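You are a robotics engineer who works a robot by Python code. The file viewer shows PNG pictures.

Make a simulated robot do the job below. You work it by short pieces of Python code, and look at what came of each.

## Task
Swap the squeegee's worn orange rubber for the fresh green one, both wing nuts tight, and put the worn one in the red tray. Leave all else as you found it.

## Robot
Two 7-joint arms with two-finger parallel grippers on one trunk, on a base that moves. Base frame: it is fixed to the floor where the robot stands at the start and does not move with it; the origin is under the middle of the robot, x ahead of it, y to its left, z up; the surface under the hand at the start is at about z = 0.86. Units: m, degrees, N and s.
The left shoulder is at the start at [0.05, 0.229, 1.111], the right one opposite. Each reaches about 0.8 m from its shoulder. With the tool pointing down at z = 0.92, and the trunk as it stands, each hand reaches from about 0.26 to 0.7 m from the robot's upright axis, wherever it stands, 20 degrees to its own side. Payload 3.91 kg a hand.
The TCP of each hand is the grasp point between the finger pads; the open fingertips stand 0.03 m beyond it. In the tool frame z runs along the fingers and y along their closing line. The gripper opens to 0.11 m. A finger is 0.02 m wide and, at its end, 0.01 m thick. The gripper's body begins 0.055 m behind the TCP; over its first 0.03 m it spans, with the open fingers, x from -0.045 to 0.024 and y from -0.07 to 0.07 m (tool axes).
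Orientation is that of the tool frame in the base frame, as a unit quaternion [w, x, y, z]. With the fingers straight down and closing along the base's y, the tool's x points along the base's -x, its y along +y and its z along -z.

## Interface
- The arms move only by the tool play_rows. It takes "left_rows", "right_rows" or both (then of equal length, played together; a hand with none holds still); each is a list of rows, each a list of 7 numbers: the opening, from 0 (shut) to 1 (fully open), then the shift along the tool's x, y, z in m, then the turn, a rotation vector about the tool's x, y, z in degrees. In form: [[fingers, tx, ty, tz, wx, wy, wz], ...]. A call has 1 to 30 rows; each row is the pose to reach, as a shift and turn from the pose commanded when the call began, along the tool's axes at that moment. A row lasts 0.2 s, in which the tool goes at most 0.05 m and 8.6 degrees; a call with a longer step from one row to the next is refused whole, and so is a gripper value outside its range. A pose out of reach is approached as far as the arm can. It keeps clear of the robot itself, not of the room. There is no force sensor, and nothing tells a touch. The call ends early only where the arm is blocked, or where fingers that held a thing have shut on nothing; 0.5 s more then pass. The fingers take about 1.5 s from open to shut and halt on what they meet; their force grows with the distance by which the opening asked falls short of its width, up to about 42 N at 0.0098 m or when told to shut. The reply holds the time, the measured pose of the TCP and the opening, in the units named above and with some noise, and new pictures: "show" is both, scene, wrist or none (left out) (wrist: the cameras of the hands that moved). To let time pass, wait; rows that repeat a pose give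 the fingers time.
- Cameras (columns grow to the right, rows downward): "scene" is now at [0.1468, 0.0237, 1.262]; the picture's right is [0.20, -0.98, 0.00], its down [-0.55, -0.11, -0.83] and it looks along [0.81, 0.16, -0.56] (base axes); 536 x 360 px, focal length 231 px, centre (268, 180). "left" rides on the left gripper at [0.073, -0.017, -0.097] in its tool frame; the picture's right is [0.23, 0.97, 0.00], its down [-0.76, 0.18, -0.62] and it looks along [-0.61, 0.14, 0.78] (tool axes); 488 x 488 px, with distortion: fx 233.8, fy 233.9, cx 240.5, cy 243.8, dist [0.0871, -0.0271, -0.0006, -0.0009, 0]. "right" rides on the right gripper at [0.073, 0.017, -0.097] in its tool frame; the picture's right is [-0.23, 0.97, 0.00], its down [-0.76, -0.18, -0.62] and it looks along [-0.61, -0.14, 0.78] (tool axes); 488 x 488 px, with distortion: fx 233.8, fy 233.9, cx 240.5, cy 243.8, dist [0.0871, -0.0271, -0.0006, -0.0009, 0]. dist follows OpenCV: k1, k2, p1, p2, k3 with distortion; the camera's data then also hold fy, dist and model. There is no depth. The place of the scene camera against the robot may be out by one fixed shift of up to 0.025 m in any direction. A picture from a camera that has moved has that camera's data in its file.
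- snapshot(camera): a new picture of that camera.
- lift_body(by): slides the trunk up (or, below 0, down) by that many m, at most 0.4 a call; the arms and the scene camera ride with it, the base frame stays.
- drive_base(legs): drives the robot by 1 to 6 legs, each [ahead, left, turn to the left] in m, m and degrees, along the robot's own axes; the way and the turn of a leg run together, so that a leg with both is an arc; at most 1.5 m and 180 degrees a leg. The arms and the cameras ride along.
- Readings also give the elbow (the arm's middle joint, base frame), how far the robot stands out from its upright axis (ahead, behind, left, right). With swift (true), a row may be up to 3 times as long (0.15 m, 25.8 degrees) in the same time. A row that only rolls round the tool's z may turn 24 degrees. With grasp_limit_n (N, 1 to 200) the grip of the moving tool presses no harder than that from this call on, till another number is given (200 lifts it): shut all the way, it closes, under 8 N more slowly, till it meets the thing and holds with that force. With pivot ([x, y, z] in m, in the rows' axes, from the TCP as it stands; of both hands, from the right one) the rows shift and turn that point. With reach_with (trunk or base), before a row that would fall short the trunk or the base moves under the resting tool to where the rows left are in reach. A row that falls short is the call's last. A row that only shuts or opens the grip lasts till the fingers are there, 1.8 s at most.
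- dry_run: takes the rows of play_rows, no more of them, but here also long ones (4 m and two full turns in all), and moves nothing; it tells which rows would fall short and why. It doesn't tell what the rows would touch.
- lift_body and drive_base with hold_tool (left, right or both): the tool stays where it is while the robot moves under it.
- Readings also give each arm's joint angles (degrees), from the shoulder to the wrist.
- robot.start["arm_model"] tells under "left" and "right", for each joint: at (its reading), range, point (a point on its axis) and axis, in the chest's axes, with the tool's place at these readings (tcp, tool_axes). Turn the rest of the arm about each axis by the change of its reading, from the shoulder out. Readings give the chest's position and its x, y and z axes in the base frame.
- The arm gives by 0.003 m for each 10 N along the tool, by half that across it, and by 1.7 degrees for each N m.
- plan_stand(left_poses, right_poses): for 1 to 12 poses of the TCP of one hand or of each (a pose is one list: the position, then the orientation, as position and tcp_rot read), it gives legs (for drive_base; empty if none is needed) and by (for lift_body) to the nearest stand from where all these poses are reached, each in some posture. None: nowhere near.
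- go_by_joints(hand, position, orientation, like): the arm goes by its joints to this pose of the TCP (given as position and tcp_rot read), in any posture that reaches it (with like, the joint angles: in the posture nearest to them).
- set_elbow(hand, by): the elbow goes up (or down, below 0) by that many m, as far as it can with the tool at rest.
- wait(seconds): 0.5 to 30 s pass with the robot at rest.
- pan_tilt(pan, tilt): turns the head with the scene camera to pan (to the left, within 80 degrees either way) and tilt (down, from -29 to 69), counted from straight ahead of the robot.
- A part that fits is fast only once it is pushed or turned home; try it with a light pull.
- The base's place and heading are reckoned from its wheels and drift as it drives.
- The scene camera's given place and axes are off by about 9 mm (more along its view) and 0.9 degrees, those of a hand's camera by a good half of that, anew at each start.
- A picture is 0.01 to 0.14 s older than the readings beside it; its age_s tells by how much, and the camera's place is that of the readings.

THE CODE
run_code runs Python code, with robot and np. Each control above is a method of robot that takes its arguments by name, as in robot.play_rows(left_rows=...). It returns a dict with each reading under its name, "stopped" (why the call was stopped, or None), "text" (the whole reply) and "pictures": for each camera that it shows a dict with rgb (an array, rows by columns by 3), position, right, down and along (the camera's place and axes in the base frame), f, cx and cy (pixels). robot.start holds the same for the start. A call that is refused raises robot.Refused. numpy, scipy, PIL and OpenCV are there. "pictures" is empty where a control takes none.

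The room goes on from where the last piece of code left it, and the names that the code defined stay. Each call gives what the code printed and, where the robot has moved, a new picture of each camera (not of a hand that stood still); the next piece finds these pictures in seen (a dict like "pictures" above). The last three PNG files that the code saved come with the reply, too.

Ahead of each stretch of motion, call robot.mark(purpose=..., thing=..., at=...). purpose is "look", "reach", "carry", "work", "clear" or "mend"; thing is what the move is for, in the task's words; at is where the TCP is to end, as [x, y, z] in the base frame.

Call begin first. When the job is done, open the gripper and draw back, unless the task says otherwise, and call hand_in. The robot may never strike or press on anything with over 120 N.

Request:
begin()

```text
The code runs in /workdir/runs/start0.
time: 0.0
left_position: [0.4207, 0.2457, 1.0237]
left_tcp_rot: [0.0, -0.001, 1.0, 0.0]
left_grip_width: 0.1101
left_joint angles: [79.7, 51.6, -57.4, 109.4, -87.9, 115.2, -123.5]
left_elbow: [0.2549, 0.4622, 1.086]
right_position: [0.4404, -0.1901, 1.1148]
right_tcp_rot: [0.0, 0.001, 1.0, 0.0]
right_grip_width: 0.1102
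right_joint angles: [103.0, 40.3, -71.6, 95.9, -76.2, 115.2, -119.6]
right_elbow: [0.2912, -0.4182, 1.1726]
trunk travel left (down, up): [-0.331, 0.172]
robot x, y, heading: [-0.002, 0.0015, -0.1]
stands out: [0.488, 0.295, 0.534, 0.485]
chest position: [-0.0004, 0.0006, 1.1114]
chest axes: [[1.0, 0.0, 0.0], [0.0, 1.0, 0.0], [0.0, 0.0, 1.0]]
head pan, tilt: [11.4, 34.0]
at 0 s; pictures: scene, right, left
```

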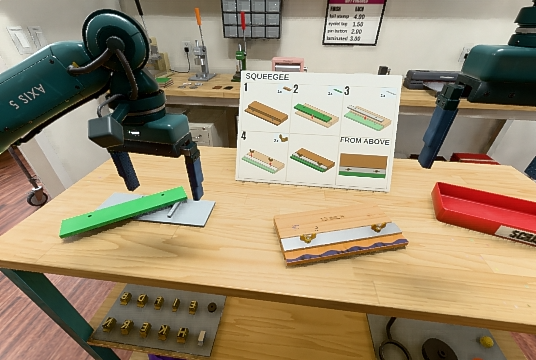

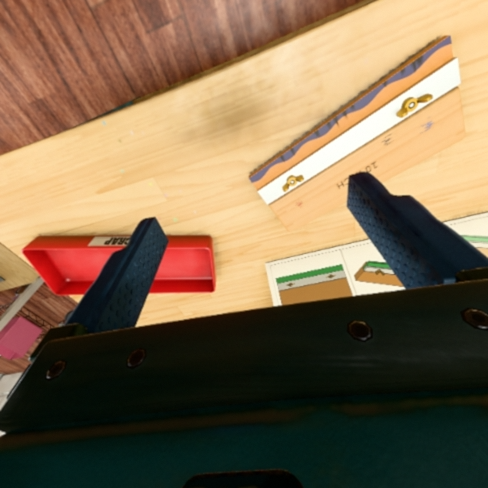

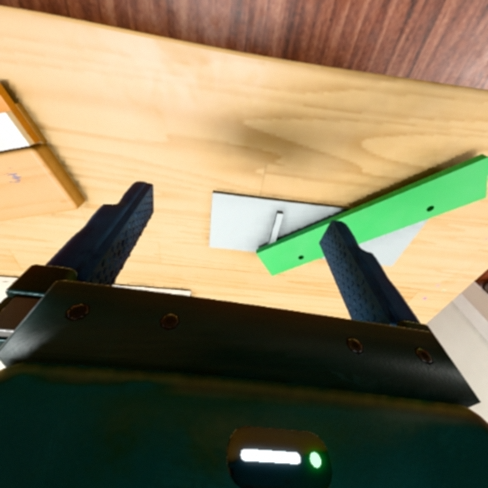

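```python
from PIL import Image
import cv2, json
print(robot.start.keys())
print(robot.start['text'])
def sv(a,name,box=None,s=3):
    im=Image.fromarray(np.asarray(a).astype(np.uint8))
    if box: im=im.crop(box)
    im=im.resize((int(im.width*s),int(im.height*s)),Image.BICUBIC)
    im.save(name)
P=robot.start['pictures']
for k,v in P.items():
    print(k,{a:b for a,b in v.items() if a!='rgb'})
sv(P['scene']['rgb'],'a.png',(230,60,410,200),6)
sv(P['scene']['rgb'],'b.png',(260,190,420,280),7)
sv(P['scene']['rgb'],'c.png',(40,160,240,260),6)
print(robot.start['arm_model'])
```

```text
dict_keys(['stopped', 'text', 'time', 'left_position', 'left_tcp_rot', 'left_grip_width', 'left_joint angles', 'left_elbow', 'right_position', 'right_tcp_rot', 'right_grip_width', 'right_joint angles', 'right_elbow', 'trunk travel left (down, up)', 'robot x, y, heading', 'stands out', 'chest position', 'chest axes', 'head pan, tilt', 'pictures', 'arm_model'])
time: 0.0
left_position: [0.4207, 0.2457, 1.0237]
left_tcp_rot: [0.0, -0.001, 1.0, 0.0]
left_grip_width: 0.1101
left_joint angles: [79.7, 51.6, -57.4, 109.4, -87.9, 115.2, -123.5]
left_elbow: [0.2549, 0.4622, 1.086]
right_position: [0.4404, -0.1901, 1.1148]
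right_tcp_rot: [0.0, 0.001, 1.0, 0.0]
right_grip_width: 0.1102
right_joint angles: [103.0, 40.3, -71.6, 95.9, -76.2, 115.2, -119.6]
right_elbow: [0.2912, -0.4182, 1.1726]
trunk travel left (down, up): [-0.331, 0.172]
robot x, y, heading: [-0.002, 0.0015, -0.1]
stands out: [0.488, 0.295, 0.534, 0.485]
chest position: [-0.0004, 0.0006, 1.1114]
chest axes: [[1.0, 0.0, 0.0], [0.0, 1.0, 0.0], [0.0, 0.0, 1.0]]
head pan, tilt: [11.4, 34.0]
scene {'position': array([0.1468, 0.0237, 1.262 ]), 'right': array([ 0.1982, -0.9802,  0.    ]), 'down': array([-0.548 , -0.1108, -0.8291]), 'along': array([ 0.8127,  0.1643, -0.5591]), 'f': 230.9, 'cx': 268.0, 'cy': 180.0, 'age_s': 0.016}
right {'position': array([ 0.3691, -0.1725,  1.213 ]), 'right': array([0.2289, 0.9735, 0.0016]), 'down': array([ 0.7608, -0.18  ,  0.6235]), 'along': array([ 0.6073, -0.1414, -0.7818]), 'f': 233.8, 'cx': 240.5, 'cy': 243.8, 'fy': 233.9, 'dist': array([ 0.0871, -0.0271, -0.0006, -0.0009,  0.    ]), 'model': 'radial', 'age_s': 0.02}
left {'position': array([0.3482, 0.2305, 1.1203]), 'right': array([-2.291e-01,  9.734e-01, -1.000e-04]), 'down': array([0.7616, 0.1794, 0.6227]), 'along': array([ 0.6061,  0.1425, -0.7824]), 'f': 233.8, 'cx': 240.5, 'cy': 243.8, 'fy': 233.9, 'dist': array([ 0.0871, -0.0271, -0.0006, -0.0009,  0.    ]), 'model': 'radial', 'age_s': 0.017}
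{'left': {'at': [79.74, 51.61, -57.43, 109.43, -87.91, 115.16, -123.48], 'range': [[-66.0, 170.0], [-23.0, 147.0], [-147.0, 147.0], [2.0, 144.0], [-164.0, 164.0], [-115.0, 115.0], [-172.0, 172.0]], 'point': [[0.05, 0.1646, 0.0], [0.05, 0.229, 0.0], [0.1068, 0.3019, -0.0103], [0.2544, 0.4615, -0.0261], [0.3189, 0.4004, 0.0154], [0.4209, 0.2465, 0.1022], [0.4209, 0.2465, 0.0472]], 'axis': [[0.0, -1.0, 0.0], [0.1781, 0.0, 0.984], [-0.6111, -0.7838, 0.1106], [0.265, -0.3343, -0.9044], [-0.5002, 0.7543, -0.4254], [0.8335, 0.5525, -0.0004], [0.0002, 0.0004, 1.0]], 'slides': [False, False, False, False, False, False, False], 'tcp': [0.4209, 0.2465, -0.0878], 'tool_axes': [[-1.0, -0.001, 0.0002], [-0.001, 1.0, -0.0004], [-0.0002, -0.0004, -1.0]]}, 'right': {'at': [102.95, 40.35, -71.59, 95.91, -76.2, 115.16, -119.64], 'range': [[-66.0, 170.0], [-23.0, 147.0], [-147.0, 147.0], [2.0, 144.0], [-164.0, 164.0], [-115.0, 115.0], [-172.0, 172.0]], 'point': [[0.05, -0.1646, 0.0], [0.05, -0.229, 0.0], [0.1191, -0.2892, 0.0159], [0.2908, -0.4152, 0.0619], [0.3497, -0.3512, 0.107], [0.4412, -0.1909, 0.1938], [0.4413, -0.1908, 0.1388]], 'axis': [[0.0, -1.0, 0.0], [0.2241, 0.0, -0.9746], [0.7427, -0.6474, 0.1708], [-0.4119, -0.2407, 0.8788], [0.4486, 0.7859, 0.4255], [-0.8685, 0.4957, 0.0002], [0.0001, 0.0004, -1.0]], 'slides': [False, False, False, False, False, False, False], 'tcp': [0.4413, -0.1908, 0.0038], 'tool_axes': [[-1.0, 0.0013, -0.0001], [0.0013, 1.0, 0.0004], [0.0001, 0.0004, -1.0]]}}
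at 0 s; pictures: a.png, b.png, c.png
```

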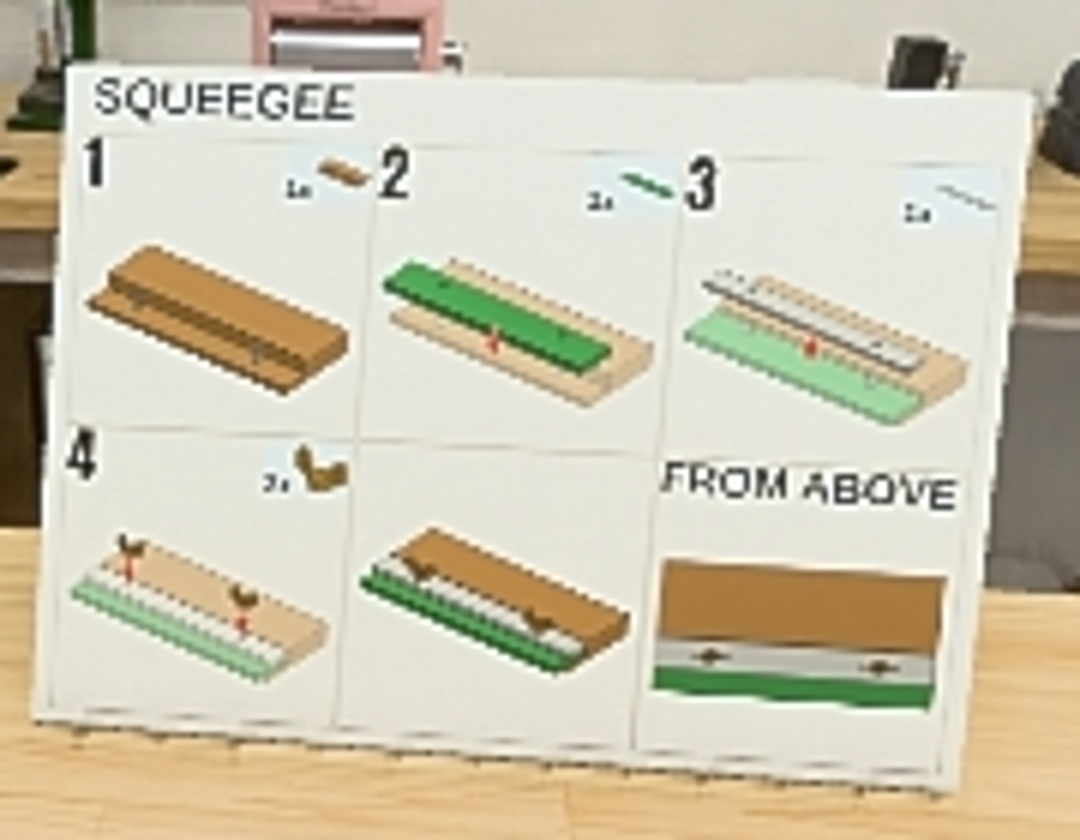

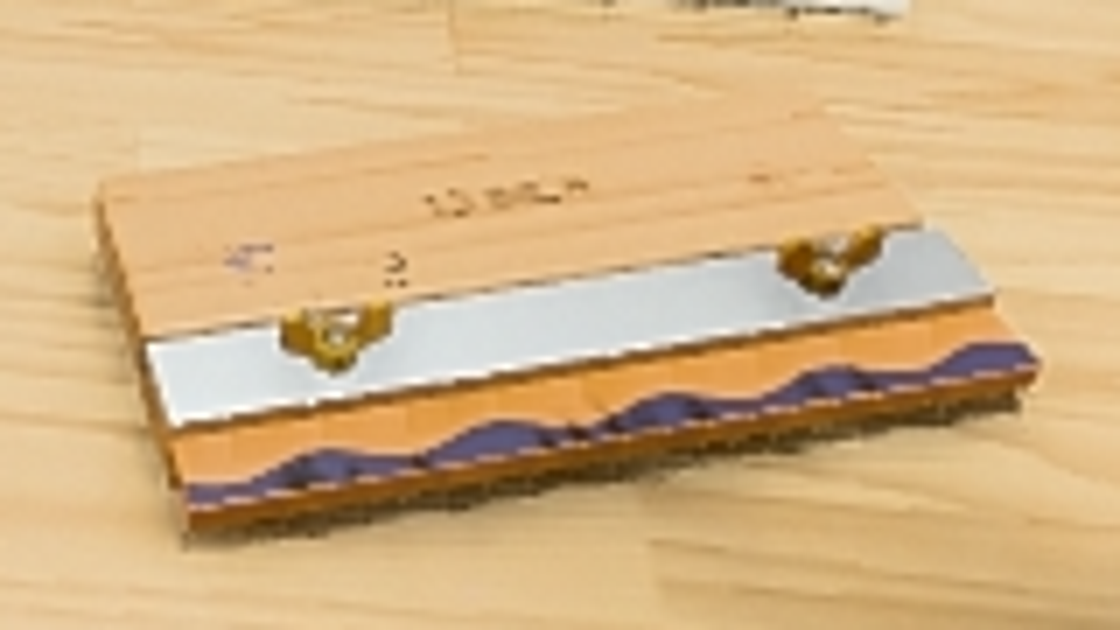

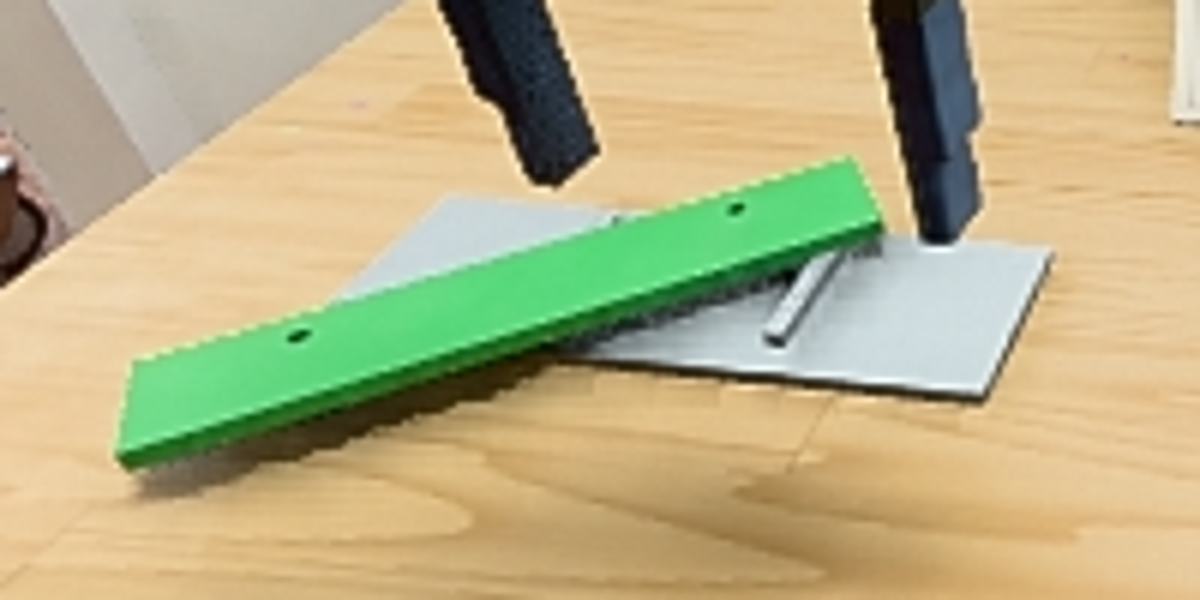

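```python
sv(P['right']['rgb'],'a.png',(235,20,488,250),5)
sv(P['left']['rgb'],'b.png',(190,130,488,300),4)
sv(P['scene']['rgb'],'c.png',None,2.5)
```

```text
at 0 s; pictures: a.png, b.png, c.png
```

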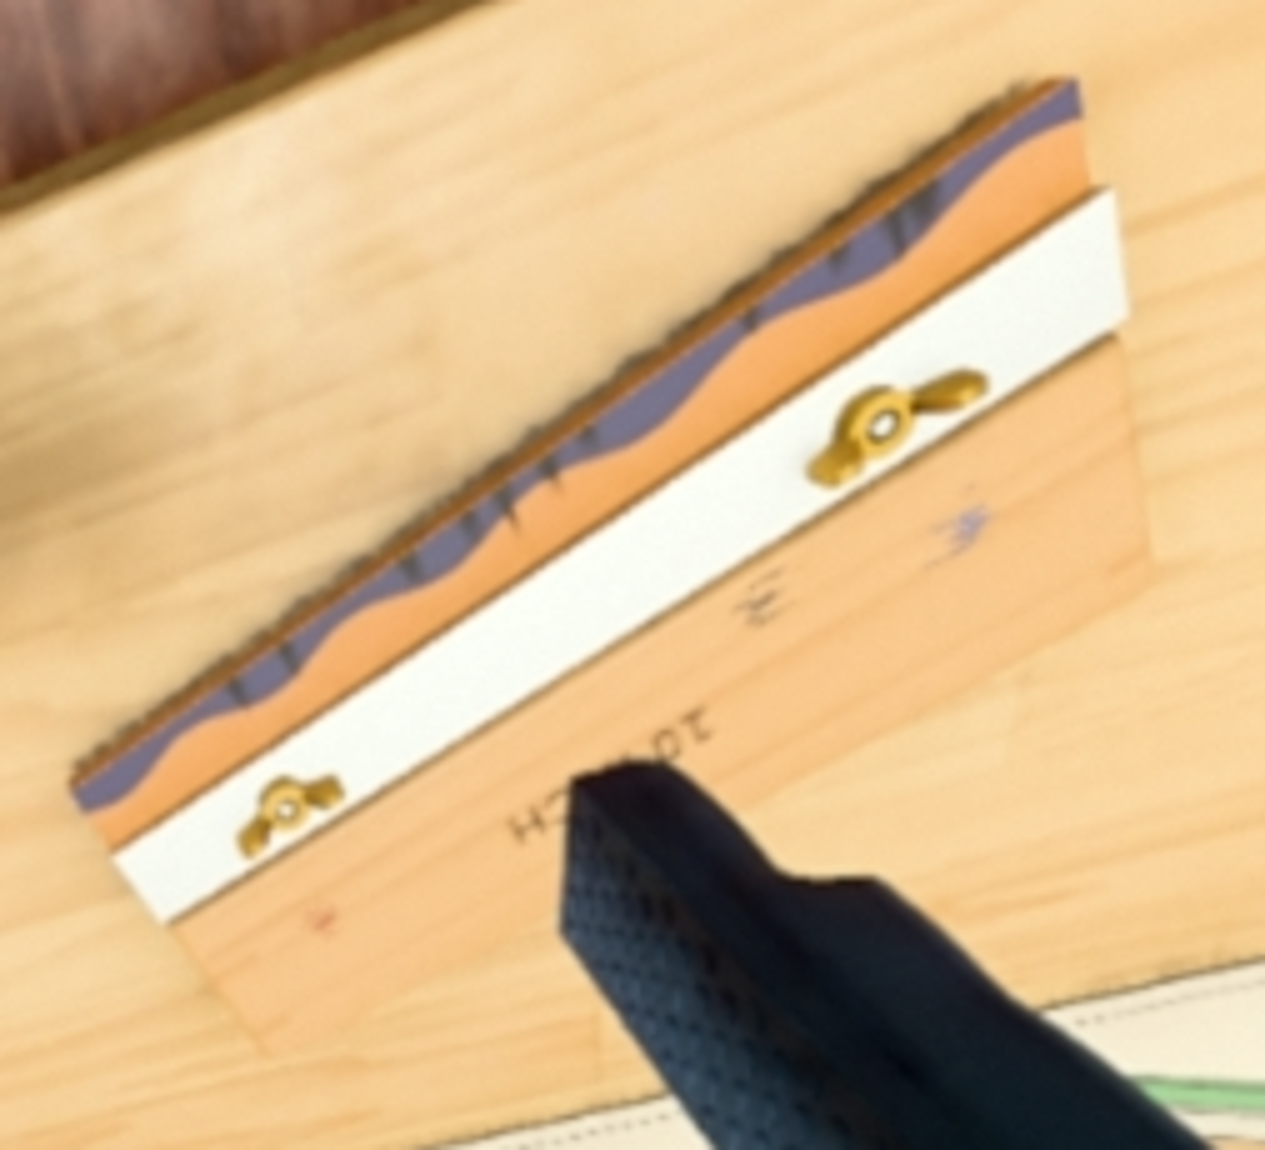

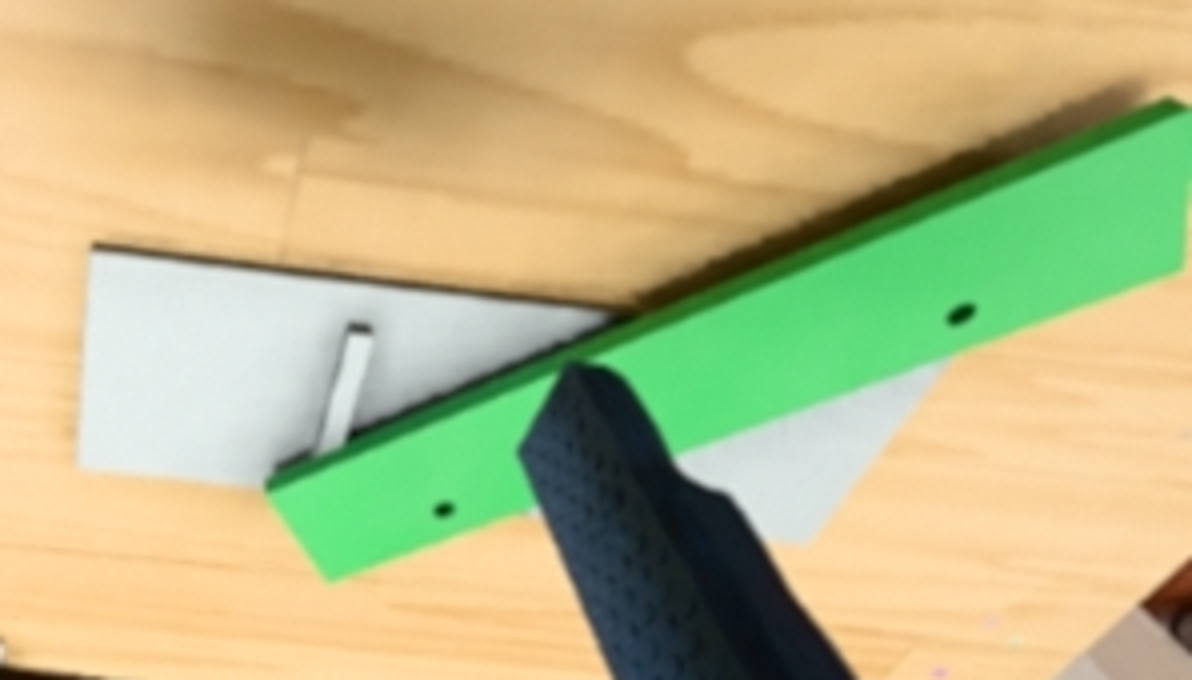

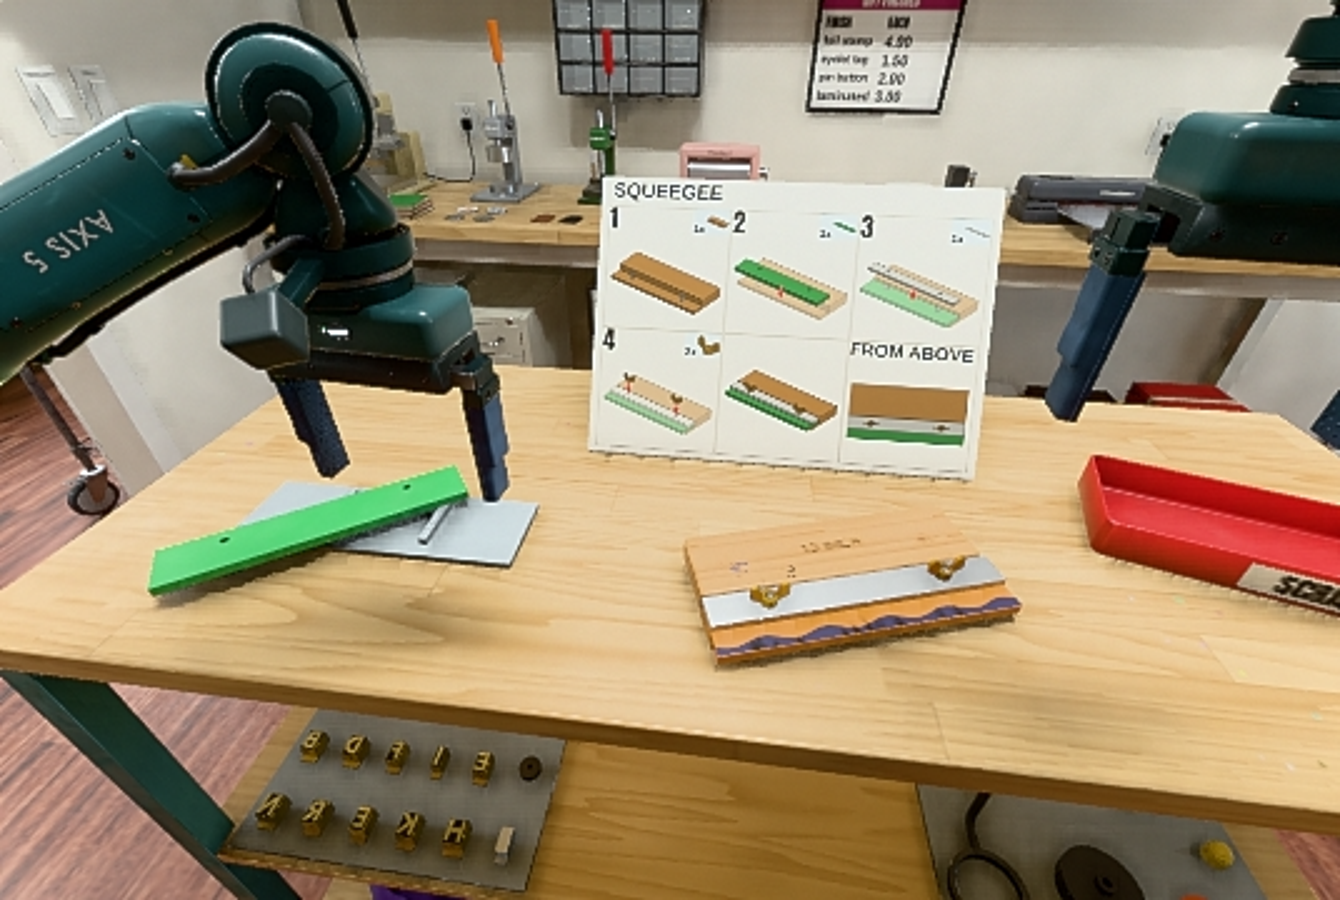

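```python
from scipy.spatial.transform import Rotation as Rot, Slerp
from scipy.optimize import least_squares
np.set_printoptions(precision=4,suppress=True,linewidth=160)
def Kd(c):
    K=np.array([[c['f'],0,c['cx']],[0,c.get('fy',c['f']),c['cy']],[0,0,1.]])
    return K,np.array(c.get('dist',np.zeros(5)),float)
def Rc(c):
    M=np.array([c['right'],c['down'],c['along']],float).T
    u,_,v=np.linalg.svd(M); return u@v
def ray(c,uv):
    K,d=Kd(c)
    n=cv2.undistortPoints(np.array([[uv]],float),K,d)[0,0]
    r=Rc(c)@np.array([n[0],n[1],1]); return np.array(c['position'],float),r/np.linalg.norm(r)
def onz(c,uv,z):
    o,r=ray(c,uv); return o+r*(z-o[2])/r[2]
def proj(c,X):
    X=np.atleast_2d(np.array(X,float)); K,d=Kd(c)
    Y=(X-np.array(c['position']))@Rc(c)
    p,_=cv2.projectPoints(Y,np.zeros(3),np.zeros(3),K,d); return p[:,0,:]
def tri(obs):
    A=np.zeros((3,3));b=np.zeros(3);L=[]
    for c,uv in obs:
        o,r=ray(c,uv);M=np.eye(3)-np.outer(r,r);A+=M;b+=M@o;L.append((o,M))
    X=np.linalg.solve(A,b); return X,[round(float(np.linalg.norm(M@(X-o))),4) for o,M in L]
def cp(uv,o,s): return (uv[0]/s+o[0],uv[1]/s+o[1])
S,R_,L_=P['scene'],P['right'],P['left']
pairs={'nutL':((340,335),(882,427)),'nutR':((830,265),(288,810)),'sLF':((172,428),(1112,188)),'sLB':((147,345),(1128,315)),'sRF':((998,292),(112,855)),'sRB':((938,230),(165,922)),'rubLF':((190,508),(1076,80)),'rubRF':((1040,362),(72,790)),'hLB':((103,183),(1153,580))}
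for k,(a,b) in pairs.items():
    print(k,*tri([(S,cp(a,(260,190),7)),(R_,cp(b,(235,20),5))]))
pairs={'gRB':((852,157),(330,582)),'gRF':((884,220),(268,492)),'holeR':((737,208),(444,510)),'holeL':((299,335),(961,314)),'gLB':((133,362),(1183,268)),'plRF':((988,397),(93,248)),'plRB':((1054,250),(78,467)),'plLB':((448,196),(807,544)),'rib':((775,334),(360,334))}
for k,(a,b) in pairs.items():
    print(k,*tri([(S,cp(a,(40,160),6)),(L_,cp(b,(190,130),4))]))
```

```text
nutL [0.4645 0.0035 0.9112] [0.0067, 0.0067]
nutR [ 0.5152 -0.1322  0.919 ] [0.004, 0.004]
sLF [0.4342 0.0462 0.8981] [0.0065, 0.0065]
sLB [0.4592 0.0566 0.8997] [0.0076, 0.0076]
sRF [ 0.5189 -0.1798  0.9145] [0.0039, 0.0039]
sRB [ 0.5432 -0.1691  0.9136] [0.0036, 0.0036]
rubLF [0.4149 0.0383 0.8913] [0.0064, 0.0064]
rubRF [ 0.5001 -0.1875  0.9085] [0.0033, 0.0033]
hLB [0.5201 0.0803 0.9011] [0.0085, 0.0085]
gRB [0.5153 0.2987 0.9579] [0.0075, 0.0075]
gRF [0.4977 0.2786 0.9463] [0.0063, 0.0063]
holeR [0.4666 0.3081 0.9746] [0.0029, 0.0029]
holeL [0.4065 0.4147 0.9515] [0.012, 0.012]
gLB [0.3945 0.4724 0.9355] [0.0145, 0.0145]
plRF [0.4599 0.2261 0.9071] [0.0041, 0.0041]
plRB [0.5334 0.2322 0.9091] [0.0075, 0.0075]
plLB [0.4408 0.3774 0.9905] [0.0081, 0.0081]
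rib [0.4466 0.289  0.9408] [0.0009, 0.0009]
at 0 s; pictures: none, as the robot has not moved
```

```python
pairs={'nutL':((340,335),(882,427)),'nutR':((830,265),(288,810)),'sLF':((172,428),(1112,188)),'sLB':((147,345),(1128,315)),'sRF':((998,292),(112,855)),'sRB':((938,230),(165,922)),'rubLF':((190,508),(1076,80)),'rubRF':((1040,362),(72,790)),'hLB':((103,183),(1153,580))}
for k,(a,b) in pairs.items():
    print(k,onz(S,cp(a,(260,190),7),0.882),onz(R_,cp(b,(235,20),5),0.882))
pairs2={'gRB':((852,157),(330,582)),'gRF':((884,220),(268,492)),'holeR':((737,208),(444,510)),'holeL':((299,335),(961,314)),'gLB':((133,362),(1183,268)),'plRF':((988,397),(93,248)),'plRB':((1054,250),(78,467)),'plLB':((448,196),(807,544)),'rib':((775,334),(360,334))}
for k,(a,b) in pairs2.items():
    z=0.863 if k[:2]=='pl' else 0.875
    print(k,onz(S,cp(a,(40,160),6),z),onz(L_,cp(b,(190,130),4),z))
sv(P['left']['rgb'],'a.png',(0,60,170,300),5)
sv(P['right']['rgb'],'b.png',(0,200,260,330),5)
sv(P['scene']['rgb'],'c.png',(400,150,536,270),7)
```

```text
nutL [0.4987 0.006  0.882 ] [0.4682 0.0139 0.882 ]
nutR [ 0.5596 -0.1468  0.882 ] [ 0.5299 -0.1303  0.882 ]
sLF [0.4538 0.0516 0.882 ] [0.4328 0.0509 0.882 ]
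sLB [0.4831 0.0634 0.882 ] [0.4584 0.0616 0.882 ]
sRF [ 0.5577 -0.1966  0.882 ] [ 0.5317 -0.1836  0.882 ]
sRB [ 0.5834 -0.1848  0.882 ] [ 0.5582 -0.1714  0.882 ]
rubLF [0.428 0.043 0.882] [0.4118 0.0382 0.882 ]
rubRF [ 0.5298 -0.2012  0.882 ] [ 0.5088 -0.1913  0.882 ]
hLB [0.551 0.089 0.882] [0.5218 0.0864 0.882 ]
gRB [0.629  0.3742 0.875 ] [0.5863 0.3358 0.875 ]
gRF [0.5869 0.3355 0.875 ] [0.5488 0.3011 0.875 ]
holeR [0.5818 0.4056 0.875 ] [0.5427 0.3632 0.875 ]
holeL [0.4702 0.5321 0.875 ] [0.4375 0.4765 0.875 ]
gLB [0.4438 0.5838 0.875 ] [0.4124 0.5232 0.875 ]
plRF [0.5039 0.2499 0.863 ] [0.4783 0.2278 0.863 ]
plRB [0.5956 0.2593 0.863 ] [0.5628 0.2358 0.863 ]
plLB [0.5764 0.5577 0.863 ] [0.5372 0.5042 0.863 ]
rib [0.509  0.3429 0.875 ] [0.4816 0.311  0.875 ]
at 0 s; pictures: a.png, b.png, c.png
```

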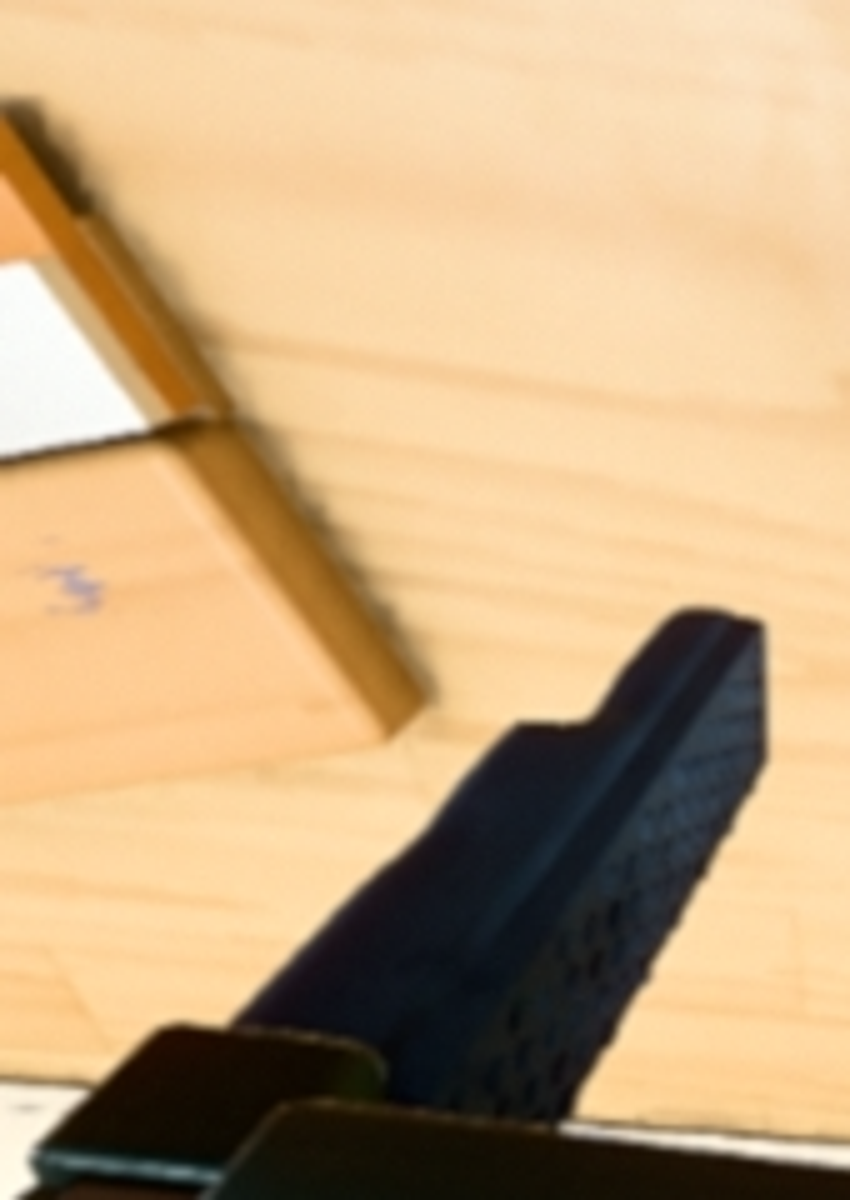

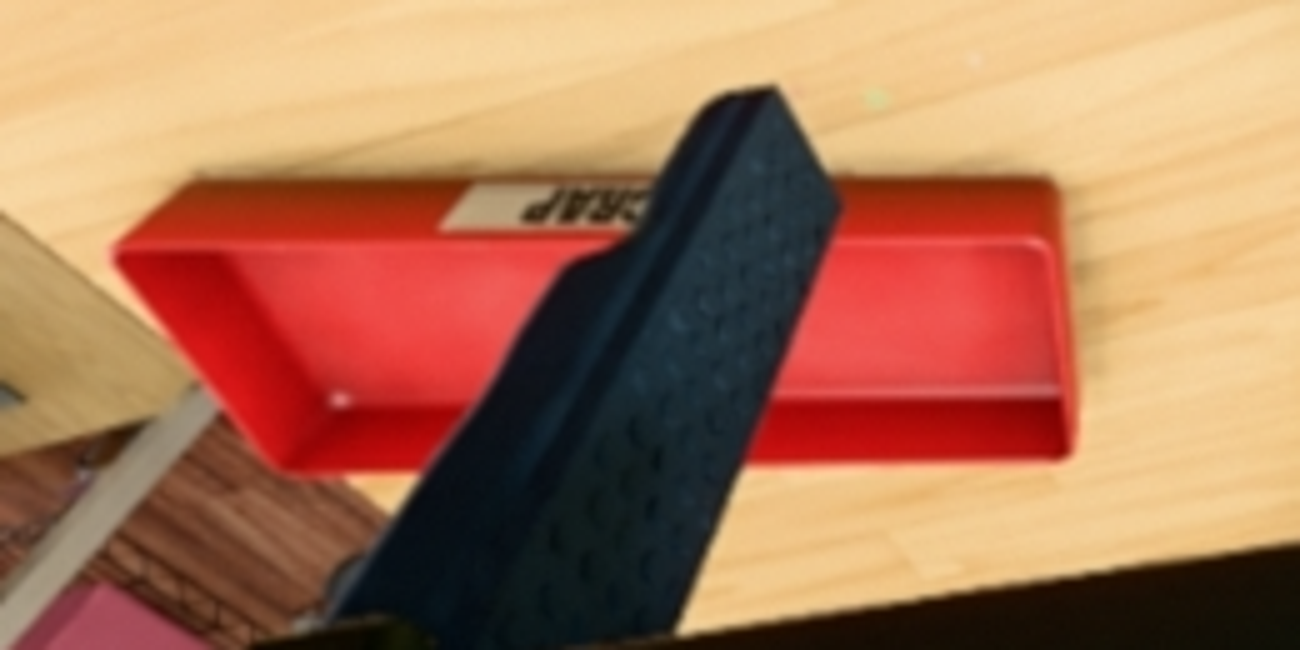

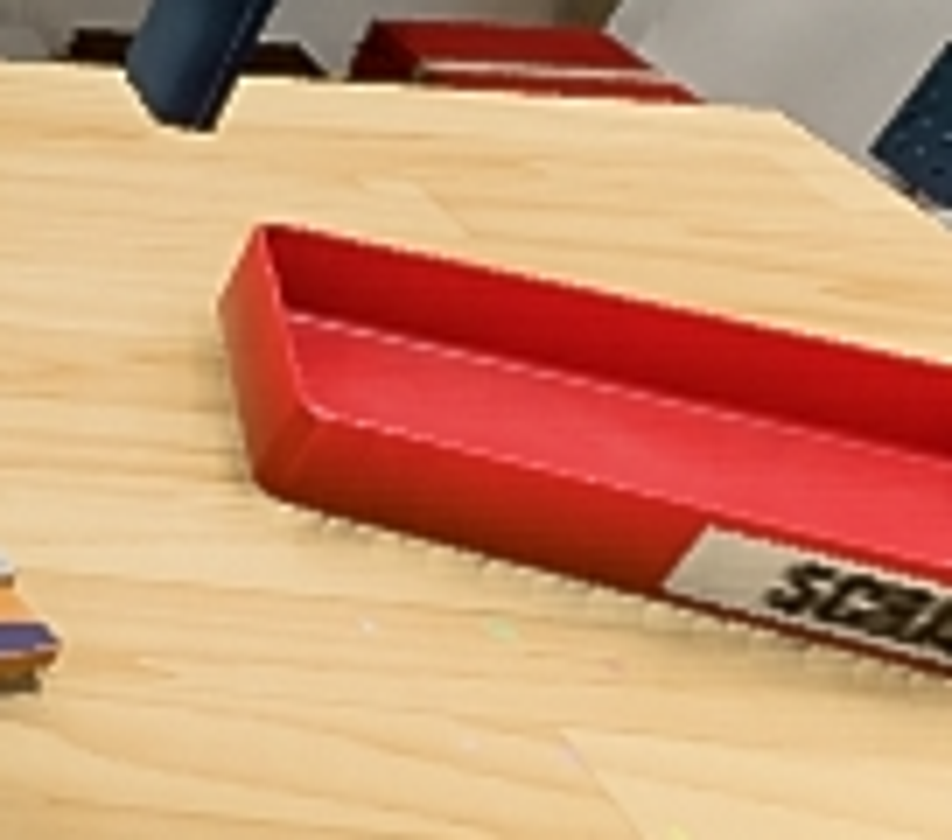

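```python
def q2R(q): return Rot.from_quat([q[1],q[2],q[3],q[0]]).as_matrix()
def R2q(R):
    q=Rot.from_matrix(R).as_quat(); return [q[3],q[0],q[1],q[2]]
st=robot.start
def pose(r,h): return np.array(r[h+'_position'],float),q2R(r[h+'_tcp_rot'])
def tips(p,R,w):
    return np.array([p+R@np.array([sx*0.01,sy*(w/2),0.03]) for sy in(-1,1) for sx in(-1,1)])
def ov(c,X,name,box=None,s=3,col=(255,0,0),lines=None):
    im=Image.fromarray(np.asarray(c['rgb']).astype(np.uint8))
    if box is None: box=(0,0,im.width,im.height)
    im=im.crop(box); im=np.array(im.resize((int(im.width*s),int(im.height*s)),Image.BICUBIC))
    if X is not None and len(X):
      for uv in proj(c,X):
        u,v=(uv[0]-box[0])*s,(uv[1]-box[1])*s
        if abs(u)<1e4 and abs(v)<1e4: cv2.drawMarker(im,(int(round(u)),int(round(v))),col,cv2.MARKER_CROSS,9,1)
    for Ln in (lines or []):
        Ln=np.array(Ln); pts=np.concatenate([np.linspace(Ln[i],Ln[i+1],12) for i in range(len(Ln)-1)])
        uv=(proj(c,pts)-box[:2])*s
        cv2.polylines(im,[np.round(uv).astype(np.int32)],False,col,1)
    Image.fromarray(im).save(name)
T=np.vstack([tips(*pose(st,'left'),0.11),tips(*pose(st,'right'),0.11)])
ov(L_,T[:4],'a.png',(100,160,400,300),4)
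ov(R_,T[4:],'b.png',(100,150,400,290),4)
ov(S,T,'c.png',(100,120,536,220),3.4)
for h in('left','right'):
    p,R=pose(st,h);c=P[h];print(R.T@(c['position']-p),R.T@Rc(c))
```

```text
[ 0.0725 -0.0151 -0.0966] [[ 0.2272 -0.762  -0.6064]
 [ 0.9739  0.1778  0.1413]
 [ 0.0002 -0.6227  0.7825]]
[ 0.0713  0.0175 -0.0982] [[-0.2269 -0.7612 -0.6076]
 [ 0.9739 -0.1784 -0.1402]
 [-0.0017 -0.6235  0.7818]]
at 0 s; pictures: a.png, b.png, c.png
```

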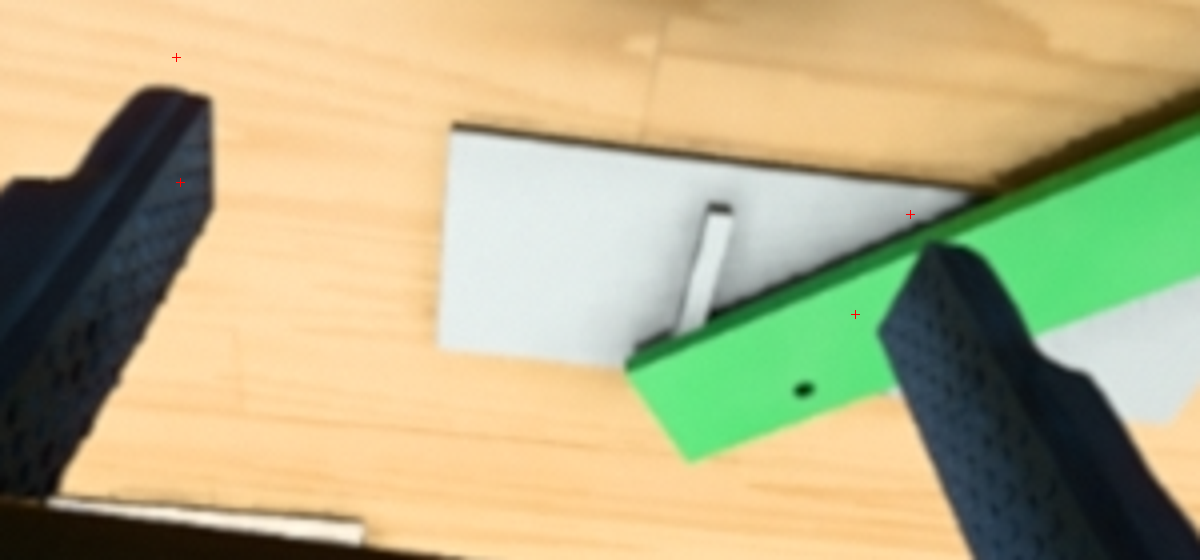

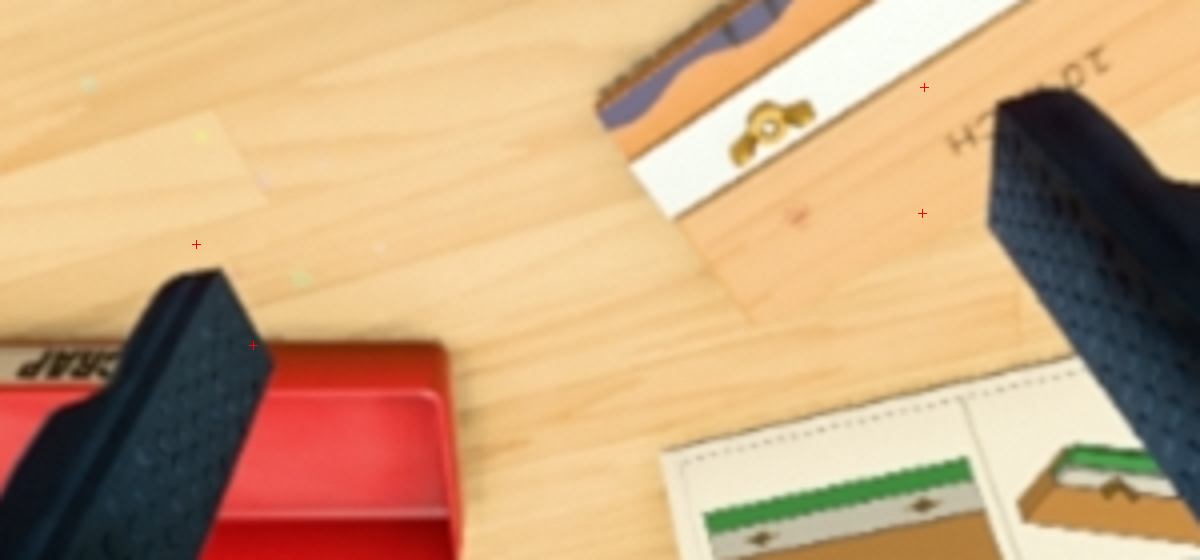

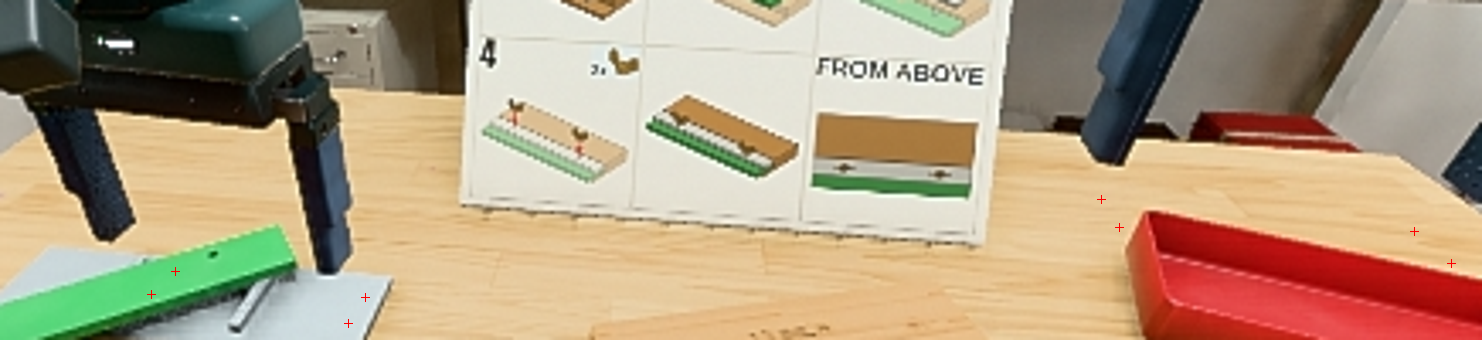

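```python
r=robot.snapshot(camera='right')
print(r.keys()); print(r['text'])
for i in range(5):
    r=robot.snapshot(camera='right'); c=r['pictures']['right']
    print(r.get('time'),r.get('right_position'),r.get('right_tcp_rot'),c['position'],c['along'],c['right'])
```

```text
dict_keys(['stopped', 'text', 'taken', 'pictures'])
taken
None None None [ 0.3691 -0.1725  1.213 ] [ 0.6073 -0.1414 -0.7818] [0.2289 0.9735 0.0016]
None None None [ 0.3691 -0.1725  1.213 ] [ 0.6073 -0.1414 -0.7818] [0.2289 0.9735 0.0016]
None None None [ 0.3691 -0.1725  1.213 ] [ 0.6073 -0.1414 -0.7818] [0.2289 0.9735 0.0016]
None None None [ 0.3691 -0.1725  1.213 ] [ 0.6073 -0.1414 -0.7818] [0.2289 0.9735 0.0016]
None None None [ 0.3691 -0.1725  1.213 ] [ 0.6073 -0.1414 -0.7818] [0.2289 0.9735 0.0016]
at 0 s; pictures: none, as the robot has not moved
```

```python
def snap(cam,n=6):
    A=[]
    for i in range(n):
        c=robot.snapshot(camera=cam)['pictures'][cam]; A.append(np.asarray(c['rgb']).astype(float))
    c=dict(c); c['rgb']=np.round(np.mean(A,0)).astype(np.uint8); return c
S0,L0,R0=snap('scene'),snap('left'),snap('right')
def gam(a,g=0.55): return (255*(np.asarray(a)/255.)**g).astype(np.uint8)
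def zoom(c,ctr,half=30,s=8,g=1,step=10):
    x0,y0=int(round(ctr[0]-half)),int(round(ctr[1]-half))
    im=Image.fromarray(gam(c['rgb'],g)).crop((x0,y0,x0+2*half,y0+2*half)).resize((2*half*s,2*half*s),Image.BICUBIC)
    im=np.array(im)
    for x in range((x0//step+1)*step,x0+2*half,step):
        cv2.line(im,((x-x0)*s,0),((x-x0)*s,8),(255,0,0),1); cv2.putText(im,str(x),((x-x0)*s-12,20),0,0.38,(255,0,0),1)
        for y in range((y0//step+1)*step,y0+2*half,step): im[(y-y0)*s-1:(y-y0)*s+1,(x-x0)*s-1:(x-x0)*s+1]=(255,0,0)
    for y in range((y0//step+1)*step,y0+2*half,step):
        cv2.line(im,(0,(y-y0)*s),(8,(y-y0)*s),(255,0,0),1); cv2.putText(im,str(y),(10,(y-y0)*s+4),0,0.38,(255,0,0),1)
    return im
def tile(ims,name,cols=2):
    h=max(i.shape[0] for i in ims);w=max(i.shape[1] for i in ims);rows=(len(ims)+cols-1)//cols
    o=np.zeros((rows*(h+4),cols*(w+4),3),np.uint8)
    for k,i in enumerate(ims): o[(k//cols)*(h+4):(k//cols)*(h+4)+i.shape[0],(k%cols)*(w+4):(k%cols)*(w+4)+i.shape[1]]=i
    Image.fromarray(o).save(name)
tile([zoom(L0,(140,200),g=.6),zoom(L0,(335,240),g=.6),zoom(R0,(155,235),g=.6),zoom(R0,(360,190),g=.6)],'a.png')
tile([zoom(S0,(130,178),20,12,g=.6),zoom(S0,(197,188),20,12,g=.6),zoom(S0,(428,156),20,12,g=.6),zoom(S0,(520,170),20,12,g=.6)],'b.png')
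```

```text
at 0 s; pictures: a.png, b.png
```

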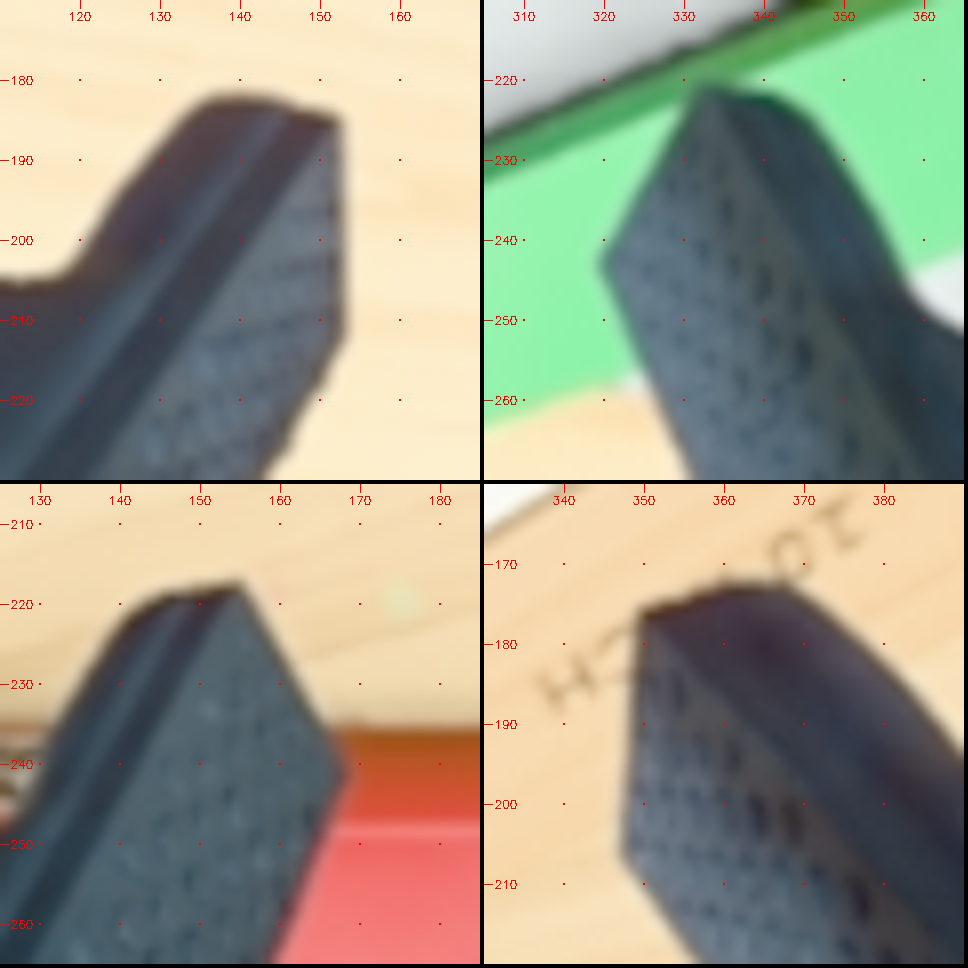

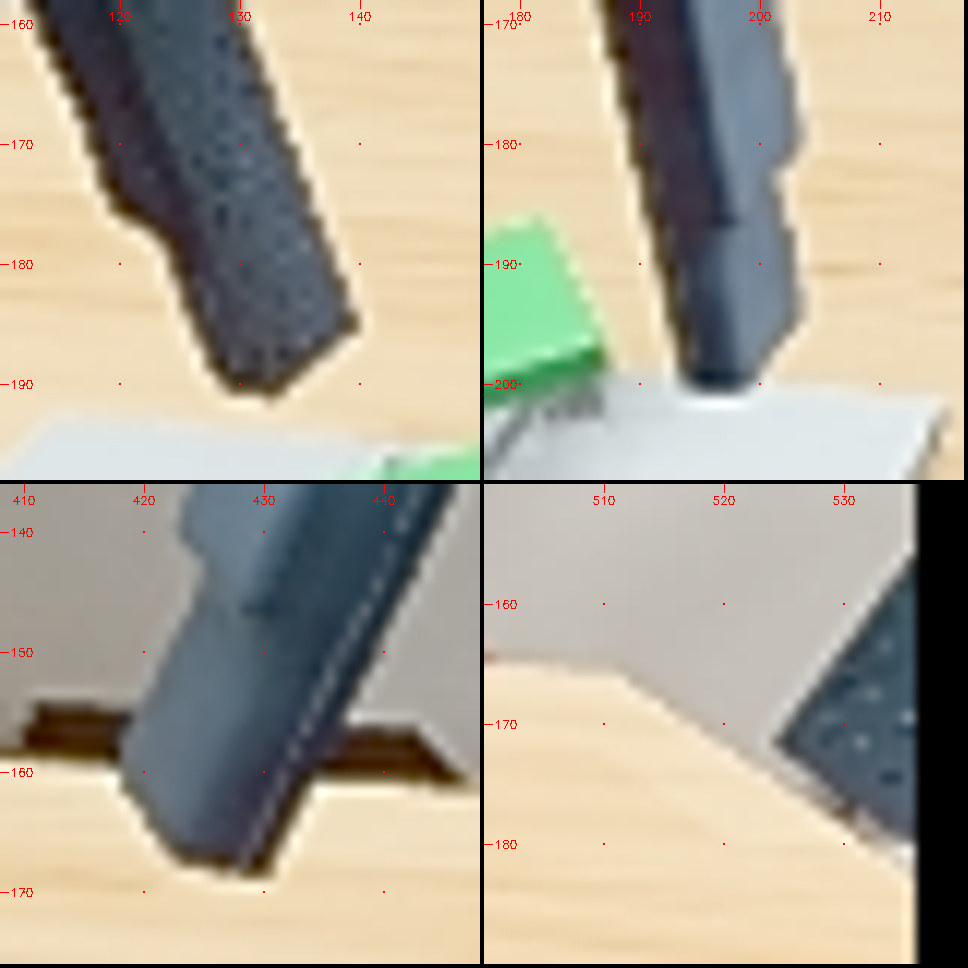

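```python
MOUNT={h:(np.array([0.073,s*0.017,-0.097]),pose(st,h)[1].T@Rc(P[h])) for h,s in(('left',-1),('right',1))}
def mk(c,p,R):
    c=dict(c); c['position']=p; c['right'],c['down'],c['along']=R.T; return c
def fproj(c,p,R,X):
    Y=(np.atleast_2d(X)-p)@R; x=Y[:,0]/Y[:,2]; y=Y[:,1]/Y[:,2]
    if 'dist' in c:
        k1,k2,p1,p2,k3=c['dist']; r2=x*x+y*y; f=1+k1*r2+k2*r2*r2
        x,y=x*f+2*p1*x*y+p2*(r2+2*x*x), y*f+p1*(r2+2*y*y)+2*p2*x*y
    return np.c_[c['f']*x+c['cx'],c.get('fy',c['f'])*y+c['cy']]
rv=lambda v:Rot.from_rotvec(v).as_matrix()
TIPOBS={'left':{(1,-1):(152.7,184.7),(-1,-1):(153.4,212),(1,1):(332,220.3),(-1,1):(319.4,243)},
'right':{(1,-1):(155.3,217.2),(-1,-1):(168.6,241.3),(1,1):(349.2,175.7),(-1,1):(347.1,206.5)}}
STIP=[('left',1,1,(132.8,191.3)),('left',-1,1,(139.9,185.2)),('left',1,-1,(193.6,200.5)),('right',1,1,(430.4,168.7)),('right',-1,-1,(524.2,171.5))]
OBS0={}
for k,(a,b) in pairs.items(): OBS0[k]=[('scene',cp(a,(260,190),7)),('right',cp(b,(235,20),5))]
for k,(a,b) in pairs2.items(): OBS0[k]=[('scene',cp(a,(40,160),6)),('left',cp(b,(190,130),4))]
OBS0['sLF'].append(('left',cp((29,259),(0,60),5)));OBS0['sLB'].append(('left',cp((150,428),(0,60),5)));OBS0['hLB'].append(('left',cp((387,741),(0,60),5)))
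OBS0['trLB']=[('scene',cp((262,228),(400,150),7)),('right',cp((1072,458),(0,200),5))]
OBS0['trLF']=[('scene',cp((315,412),(400,150),7)),('right',cp((1045,244),(0,200),5))]
OBS0['spot']=[('scene',cp((499,630),(400,150),7)),('right',cp((877,98),(0,200),5))]
OBS0['spot2']=[('scene',cp((366,625),(400,150),7)),('right',cp((974,60),(0,200),5))]
names=list(OBS0)
X0=np.array([tri([(P[c],uv) for c,uv in OBS0[k]])[0] for k in names])
def cams(x):
    o={}
    for i,h in enumerate(('left','right')):
        p,R=pose(st,h); o[h]=(p+R@(MOUNT[h][0]+x[6*i:6*i+3]),R@MOUNT[h][1]@rv(x[6*i+3:6*i+6]))
    o['scene']=(S['position']+x[12:15],Rc(S)@rv(x[15:18])); return o
def res(x):
    C=cams(x); hw,tz=x[18:20]; X=x[20:].reshape(-1,3); r=[]
    for i in(0,6): r+=list(x[i:i+3]/0.004)+list(x[i+3:i+6]/0.008)
    r+=list(x[12:15]/0.02)+list(x[15:18]/0.012)+[(hw-0.01)/0.001,(tz-0.03)/0.002]
    for h in TIPOBS:
        p,R=pose(st,h)
        for (sx,sy),uv in TIPOBS[h].items(): r+=list((fproj(P[h],*C[h],p+R@[sx*hw,sy*.055,tz])[0]-uv)/0.6)
    for h,sx,sy,uv in STIP:
        p,R=pose(st,h); r+=list((fproj(S,*C['scene'],p+R@[sx*hw,sy*.055,tz])[0]-uv)/0.9)
    for k,Xk in zip(names,X):
        for c,uv in OBS0[k]: r+=list((fproj(P[c],*C[c],Xk)[0]-uv)/0.6)
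    D=dict(zip(names,X))
    for grp in(['sLF','sLB','sRF','sRB'],['nutL','nutR'],['rubLF','rubRF'],['plRF','plRB','plLB'],['gRB','gRF','holeR','holeL','gLB']):
        z=np.array([D[k][2] for k in grp]); r+=list((z-z.mean())/0.0005)
    r+=[(D['spot'][2]-D['spot2'][2])/0.0005,(D['plRF'][2]-0.003-D['spot'][2])/0.002]
    return np.array(r)
sol=least_squares(res,np.r_[np.zeros(18),0.01,0.03,X0.ravel()],x_scale=0.01)
x=sol.x; print(sol.cost,x[:6],x[6:12],x[12:18],x[18:20],sep='\n'); print(np.round(sol.fun,1))
D0=dict(zip(names,x[20:].reshape(-1,3)))
for k in D0: print(k,D0[k])
```

```text
14.30881441152663
[ 0.0032 -0.0023 -0.0008 -0.0002 -0.0049  0.0087]
[-0.0017 -0.0051  0.0062 -0.004  -0.0059  0.002 ]
[ 0.0051 -0.0091 -0.0259 -0.0119 -0.0003 -0.0101]
[0.0093 0.0284]
[ 0.8 -0.6 -0.2 -0.  -0.6  1.1 -0.4 -1.3  1.6 -0.5 -0.7  0.3  0.3 -0.5 -1.3 -1.  -0.  -0.8 -0.7 -0.8  0.3 -0.3 -0.   0.6 -0.  -0.1 -0.1 -0.4  0.1  0.3  0.2
  0.  -0.2 -0.2  0.1 -0.4  0.6 -0.3  0.5 -0.4 -0.4 -0.8  1.1  0.2  0.  -0.   0.   0.1  0.   0.  -0.4 -0.7 -0.5 -0.4  0.1 -0.6 -0.2 -0.5 -0.   0.2  0.2  0.1
  0.2  0.3  0.  -0.2 -0.1  0.7  0.1  0.4 -0.5 -0.4 -0.5 -0.3  0.4 -0.4  0.1 -0.1 -0.3  0.9  0.   0.5 -1.2  0.3  0.   0.8 -0.3 -0.5 -0.2 -0.  -0.1  0.  -0.6
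 -0.  -0.3  0.1  0.2  0.   0.1 -0.   0.4  0.4  0.2  0.1  0.2  0.4  0.1  0.2 -0.7  0.5 -0.4  0.3  0.3 -0.   0.2 -0.1  0.1  0.2  0.   0.1  0.  -0.   0.  -0.
 -0.3 -0.4 -0.4 -0.3 -0.4 -0.5 -0.5 -0.3  0.3  0.2  0.3  0.1  0.6  0.3  0.6  0.2 -0.1 -0.   0.1  0.   0.  -0.  -0.2  0.2 -0.1  0.   0.  -0.  -0.1  0.   0.
  0.   0.   0.1]
nutL [ 0.4651 -0.0031  0.8912]
nutR [ 0.5228 -0.1404  0.8912]
sLF [0.4333 0.0384 0.8813]
sLB [0.4589 0.0492 0.8813]
sRF [ 0.5301 -0.1911  0.8814]
sRB [ 0.5554 -0.1798  0.8813]
rubLF [0.4138 0.0302 0.8752]
rubRF [ 0.5102 -0.199   0.8753]
hLB [0.5227 0.0752 0.8787]
gRB [0.577  0.3266 0.8832]
gRF [0.5403 0.2931 0.8831]
holeR [0.5348 0.3538 0.8832]
holeL [0.4338 0.4652 0.8832]
gLB [0.4098 0.511  0.8832]
plRF [0.4762 0.2224 0.8616]
plRB [0.5611 0.23   0.8617]
plLB [0.5384 0.5016 0.8617]
rib [0.4804 0.3068 0.8732]
trLB [ 0.7212 -0.3184  0.8939]
trLF [ 0.6078 -0.2922  0.8972]
spot [ 0.5615 -0.3416  0.8584]
spot2 [ 0.5549 -0.3031  0.8584]
at 0 s; pictures: none, as the robot has not moved
```

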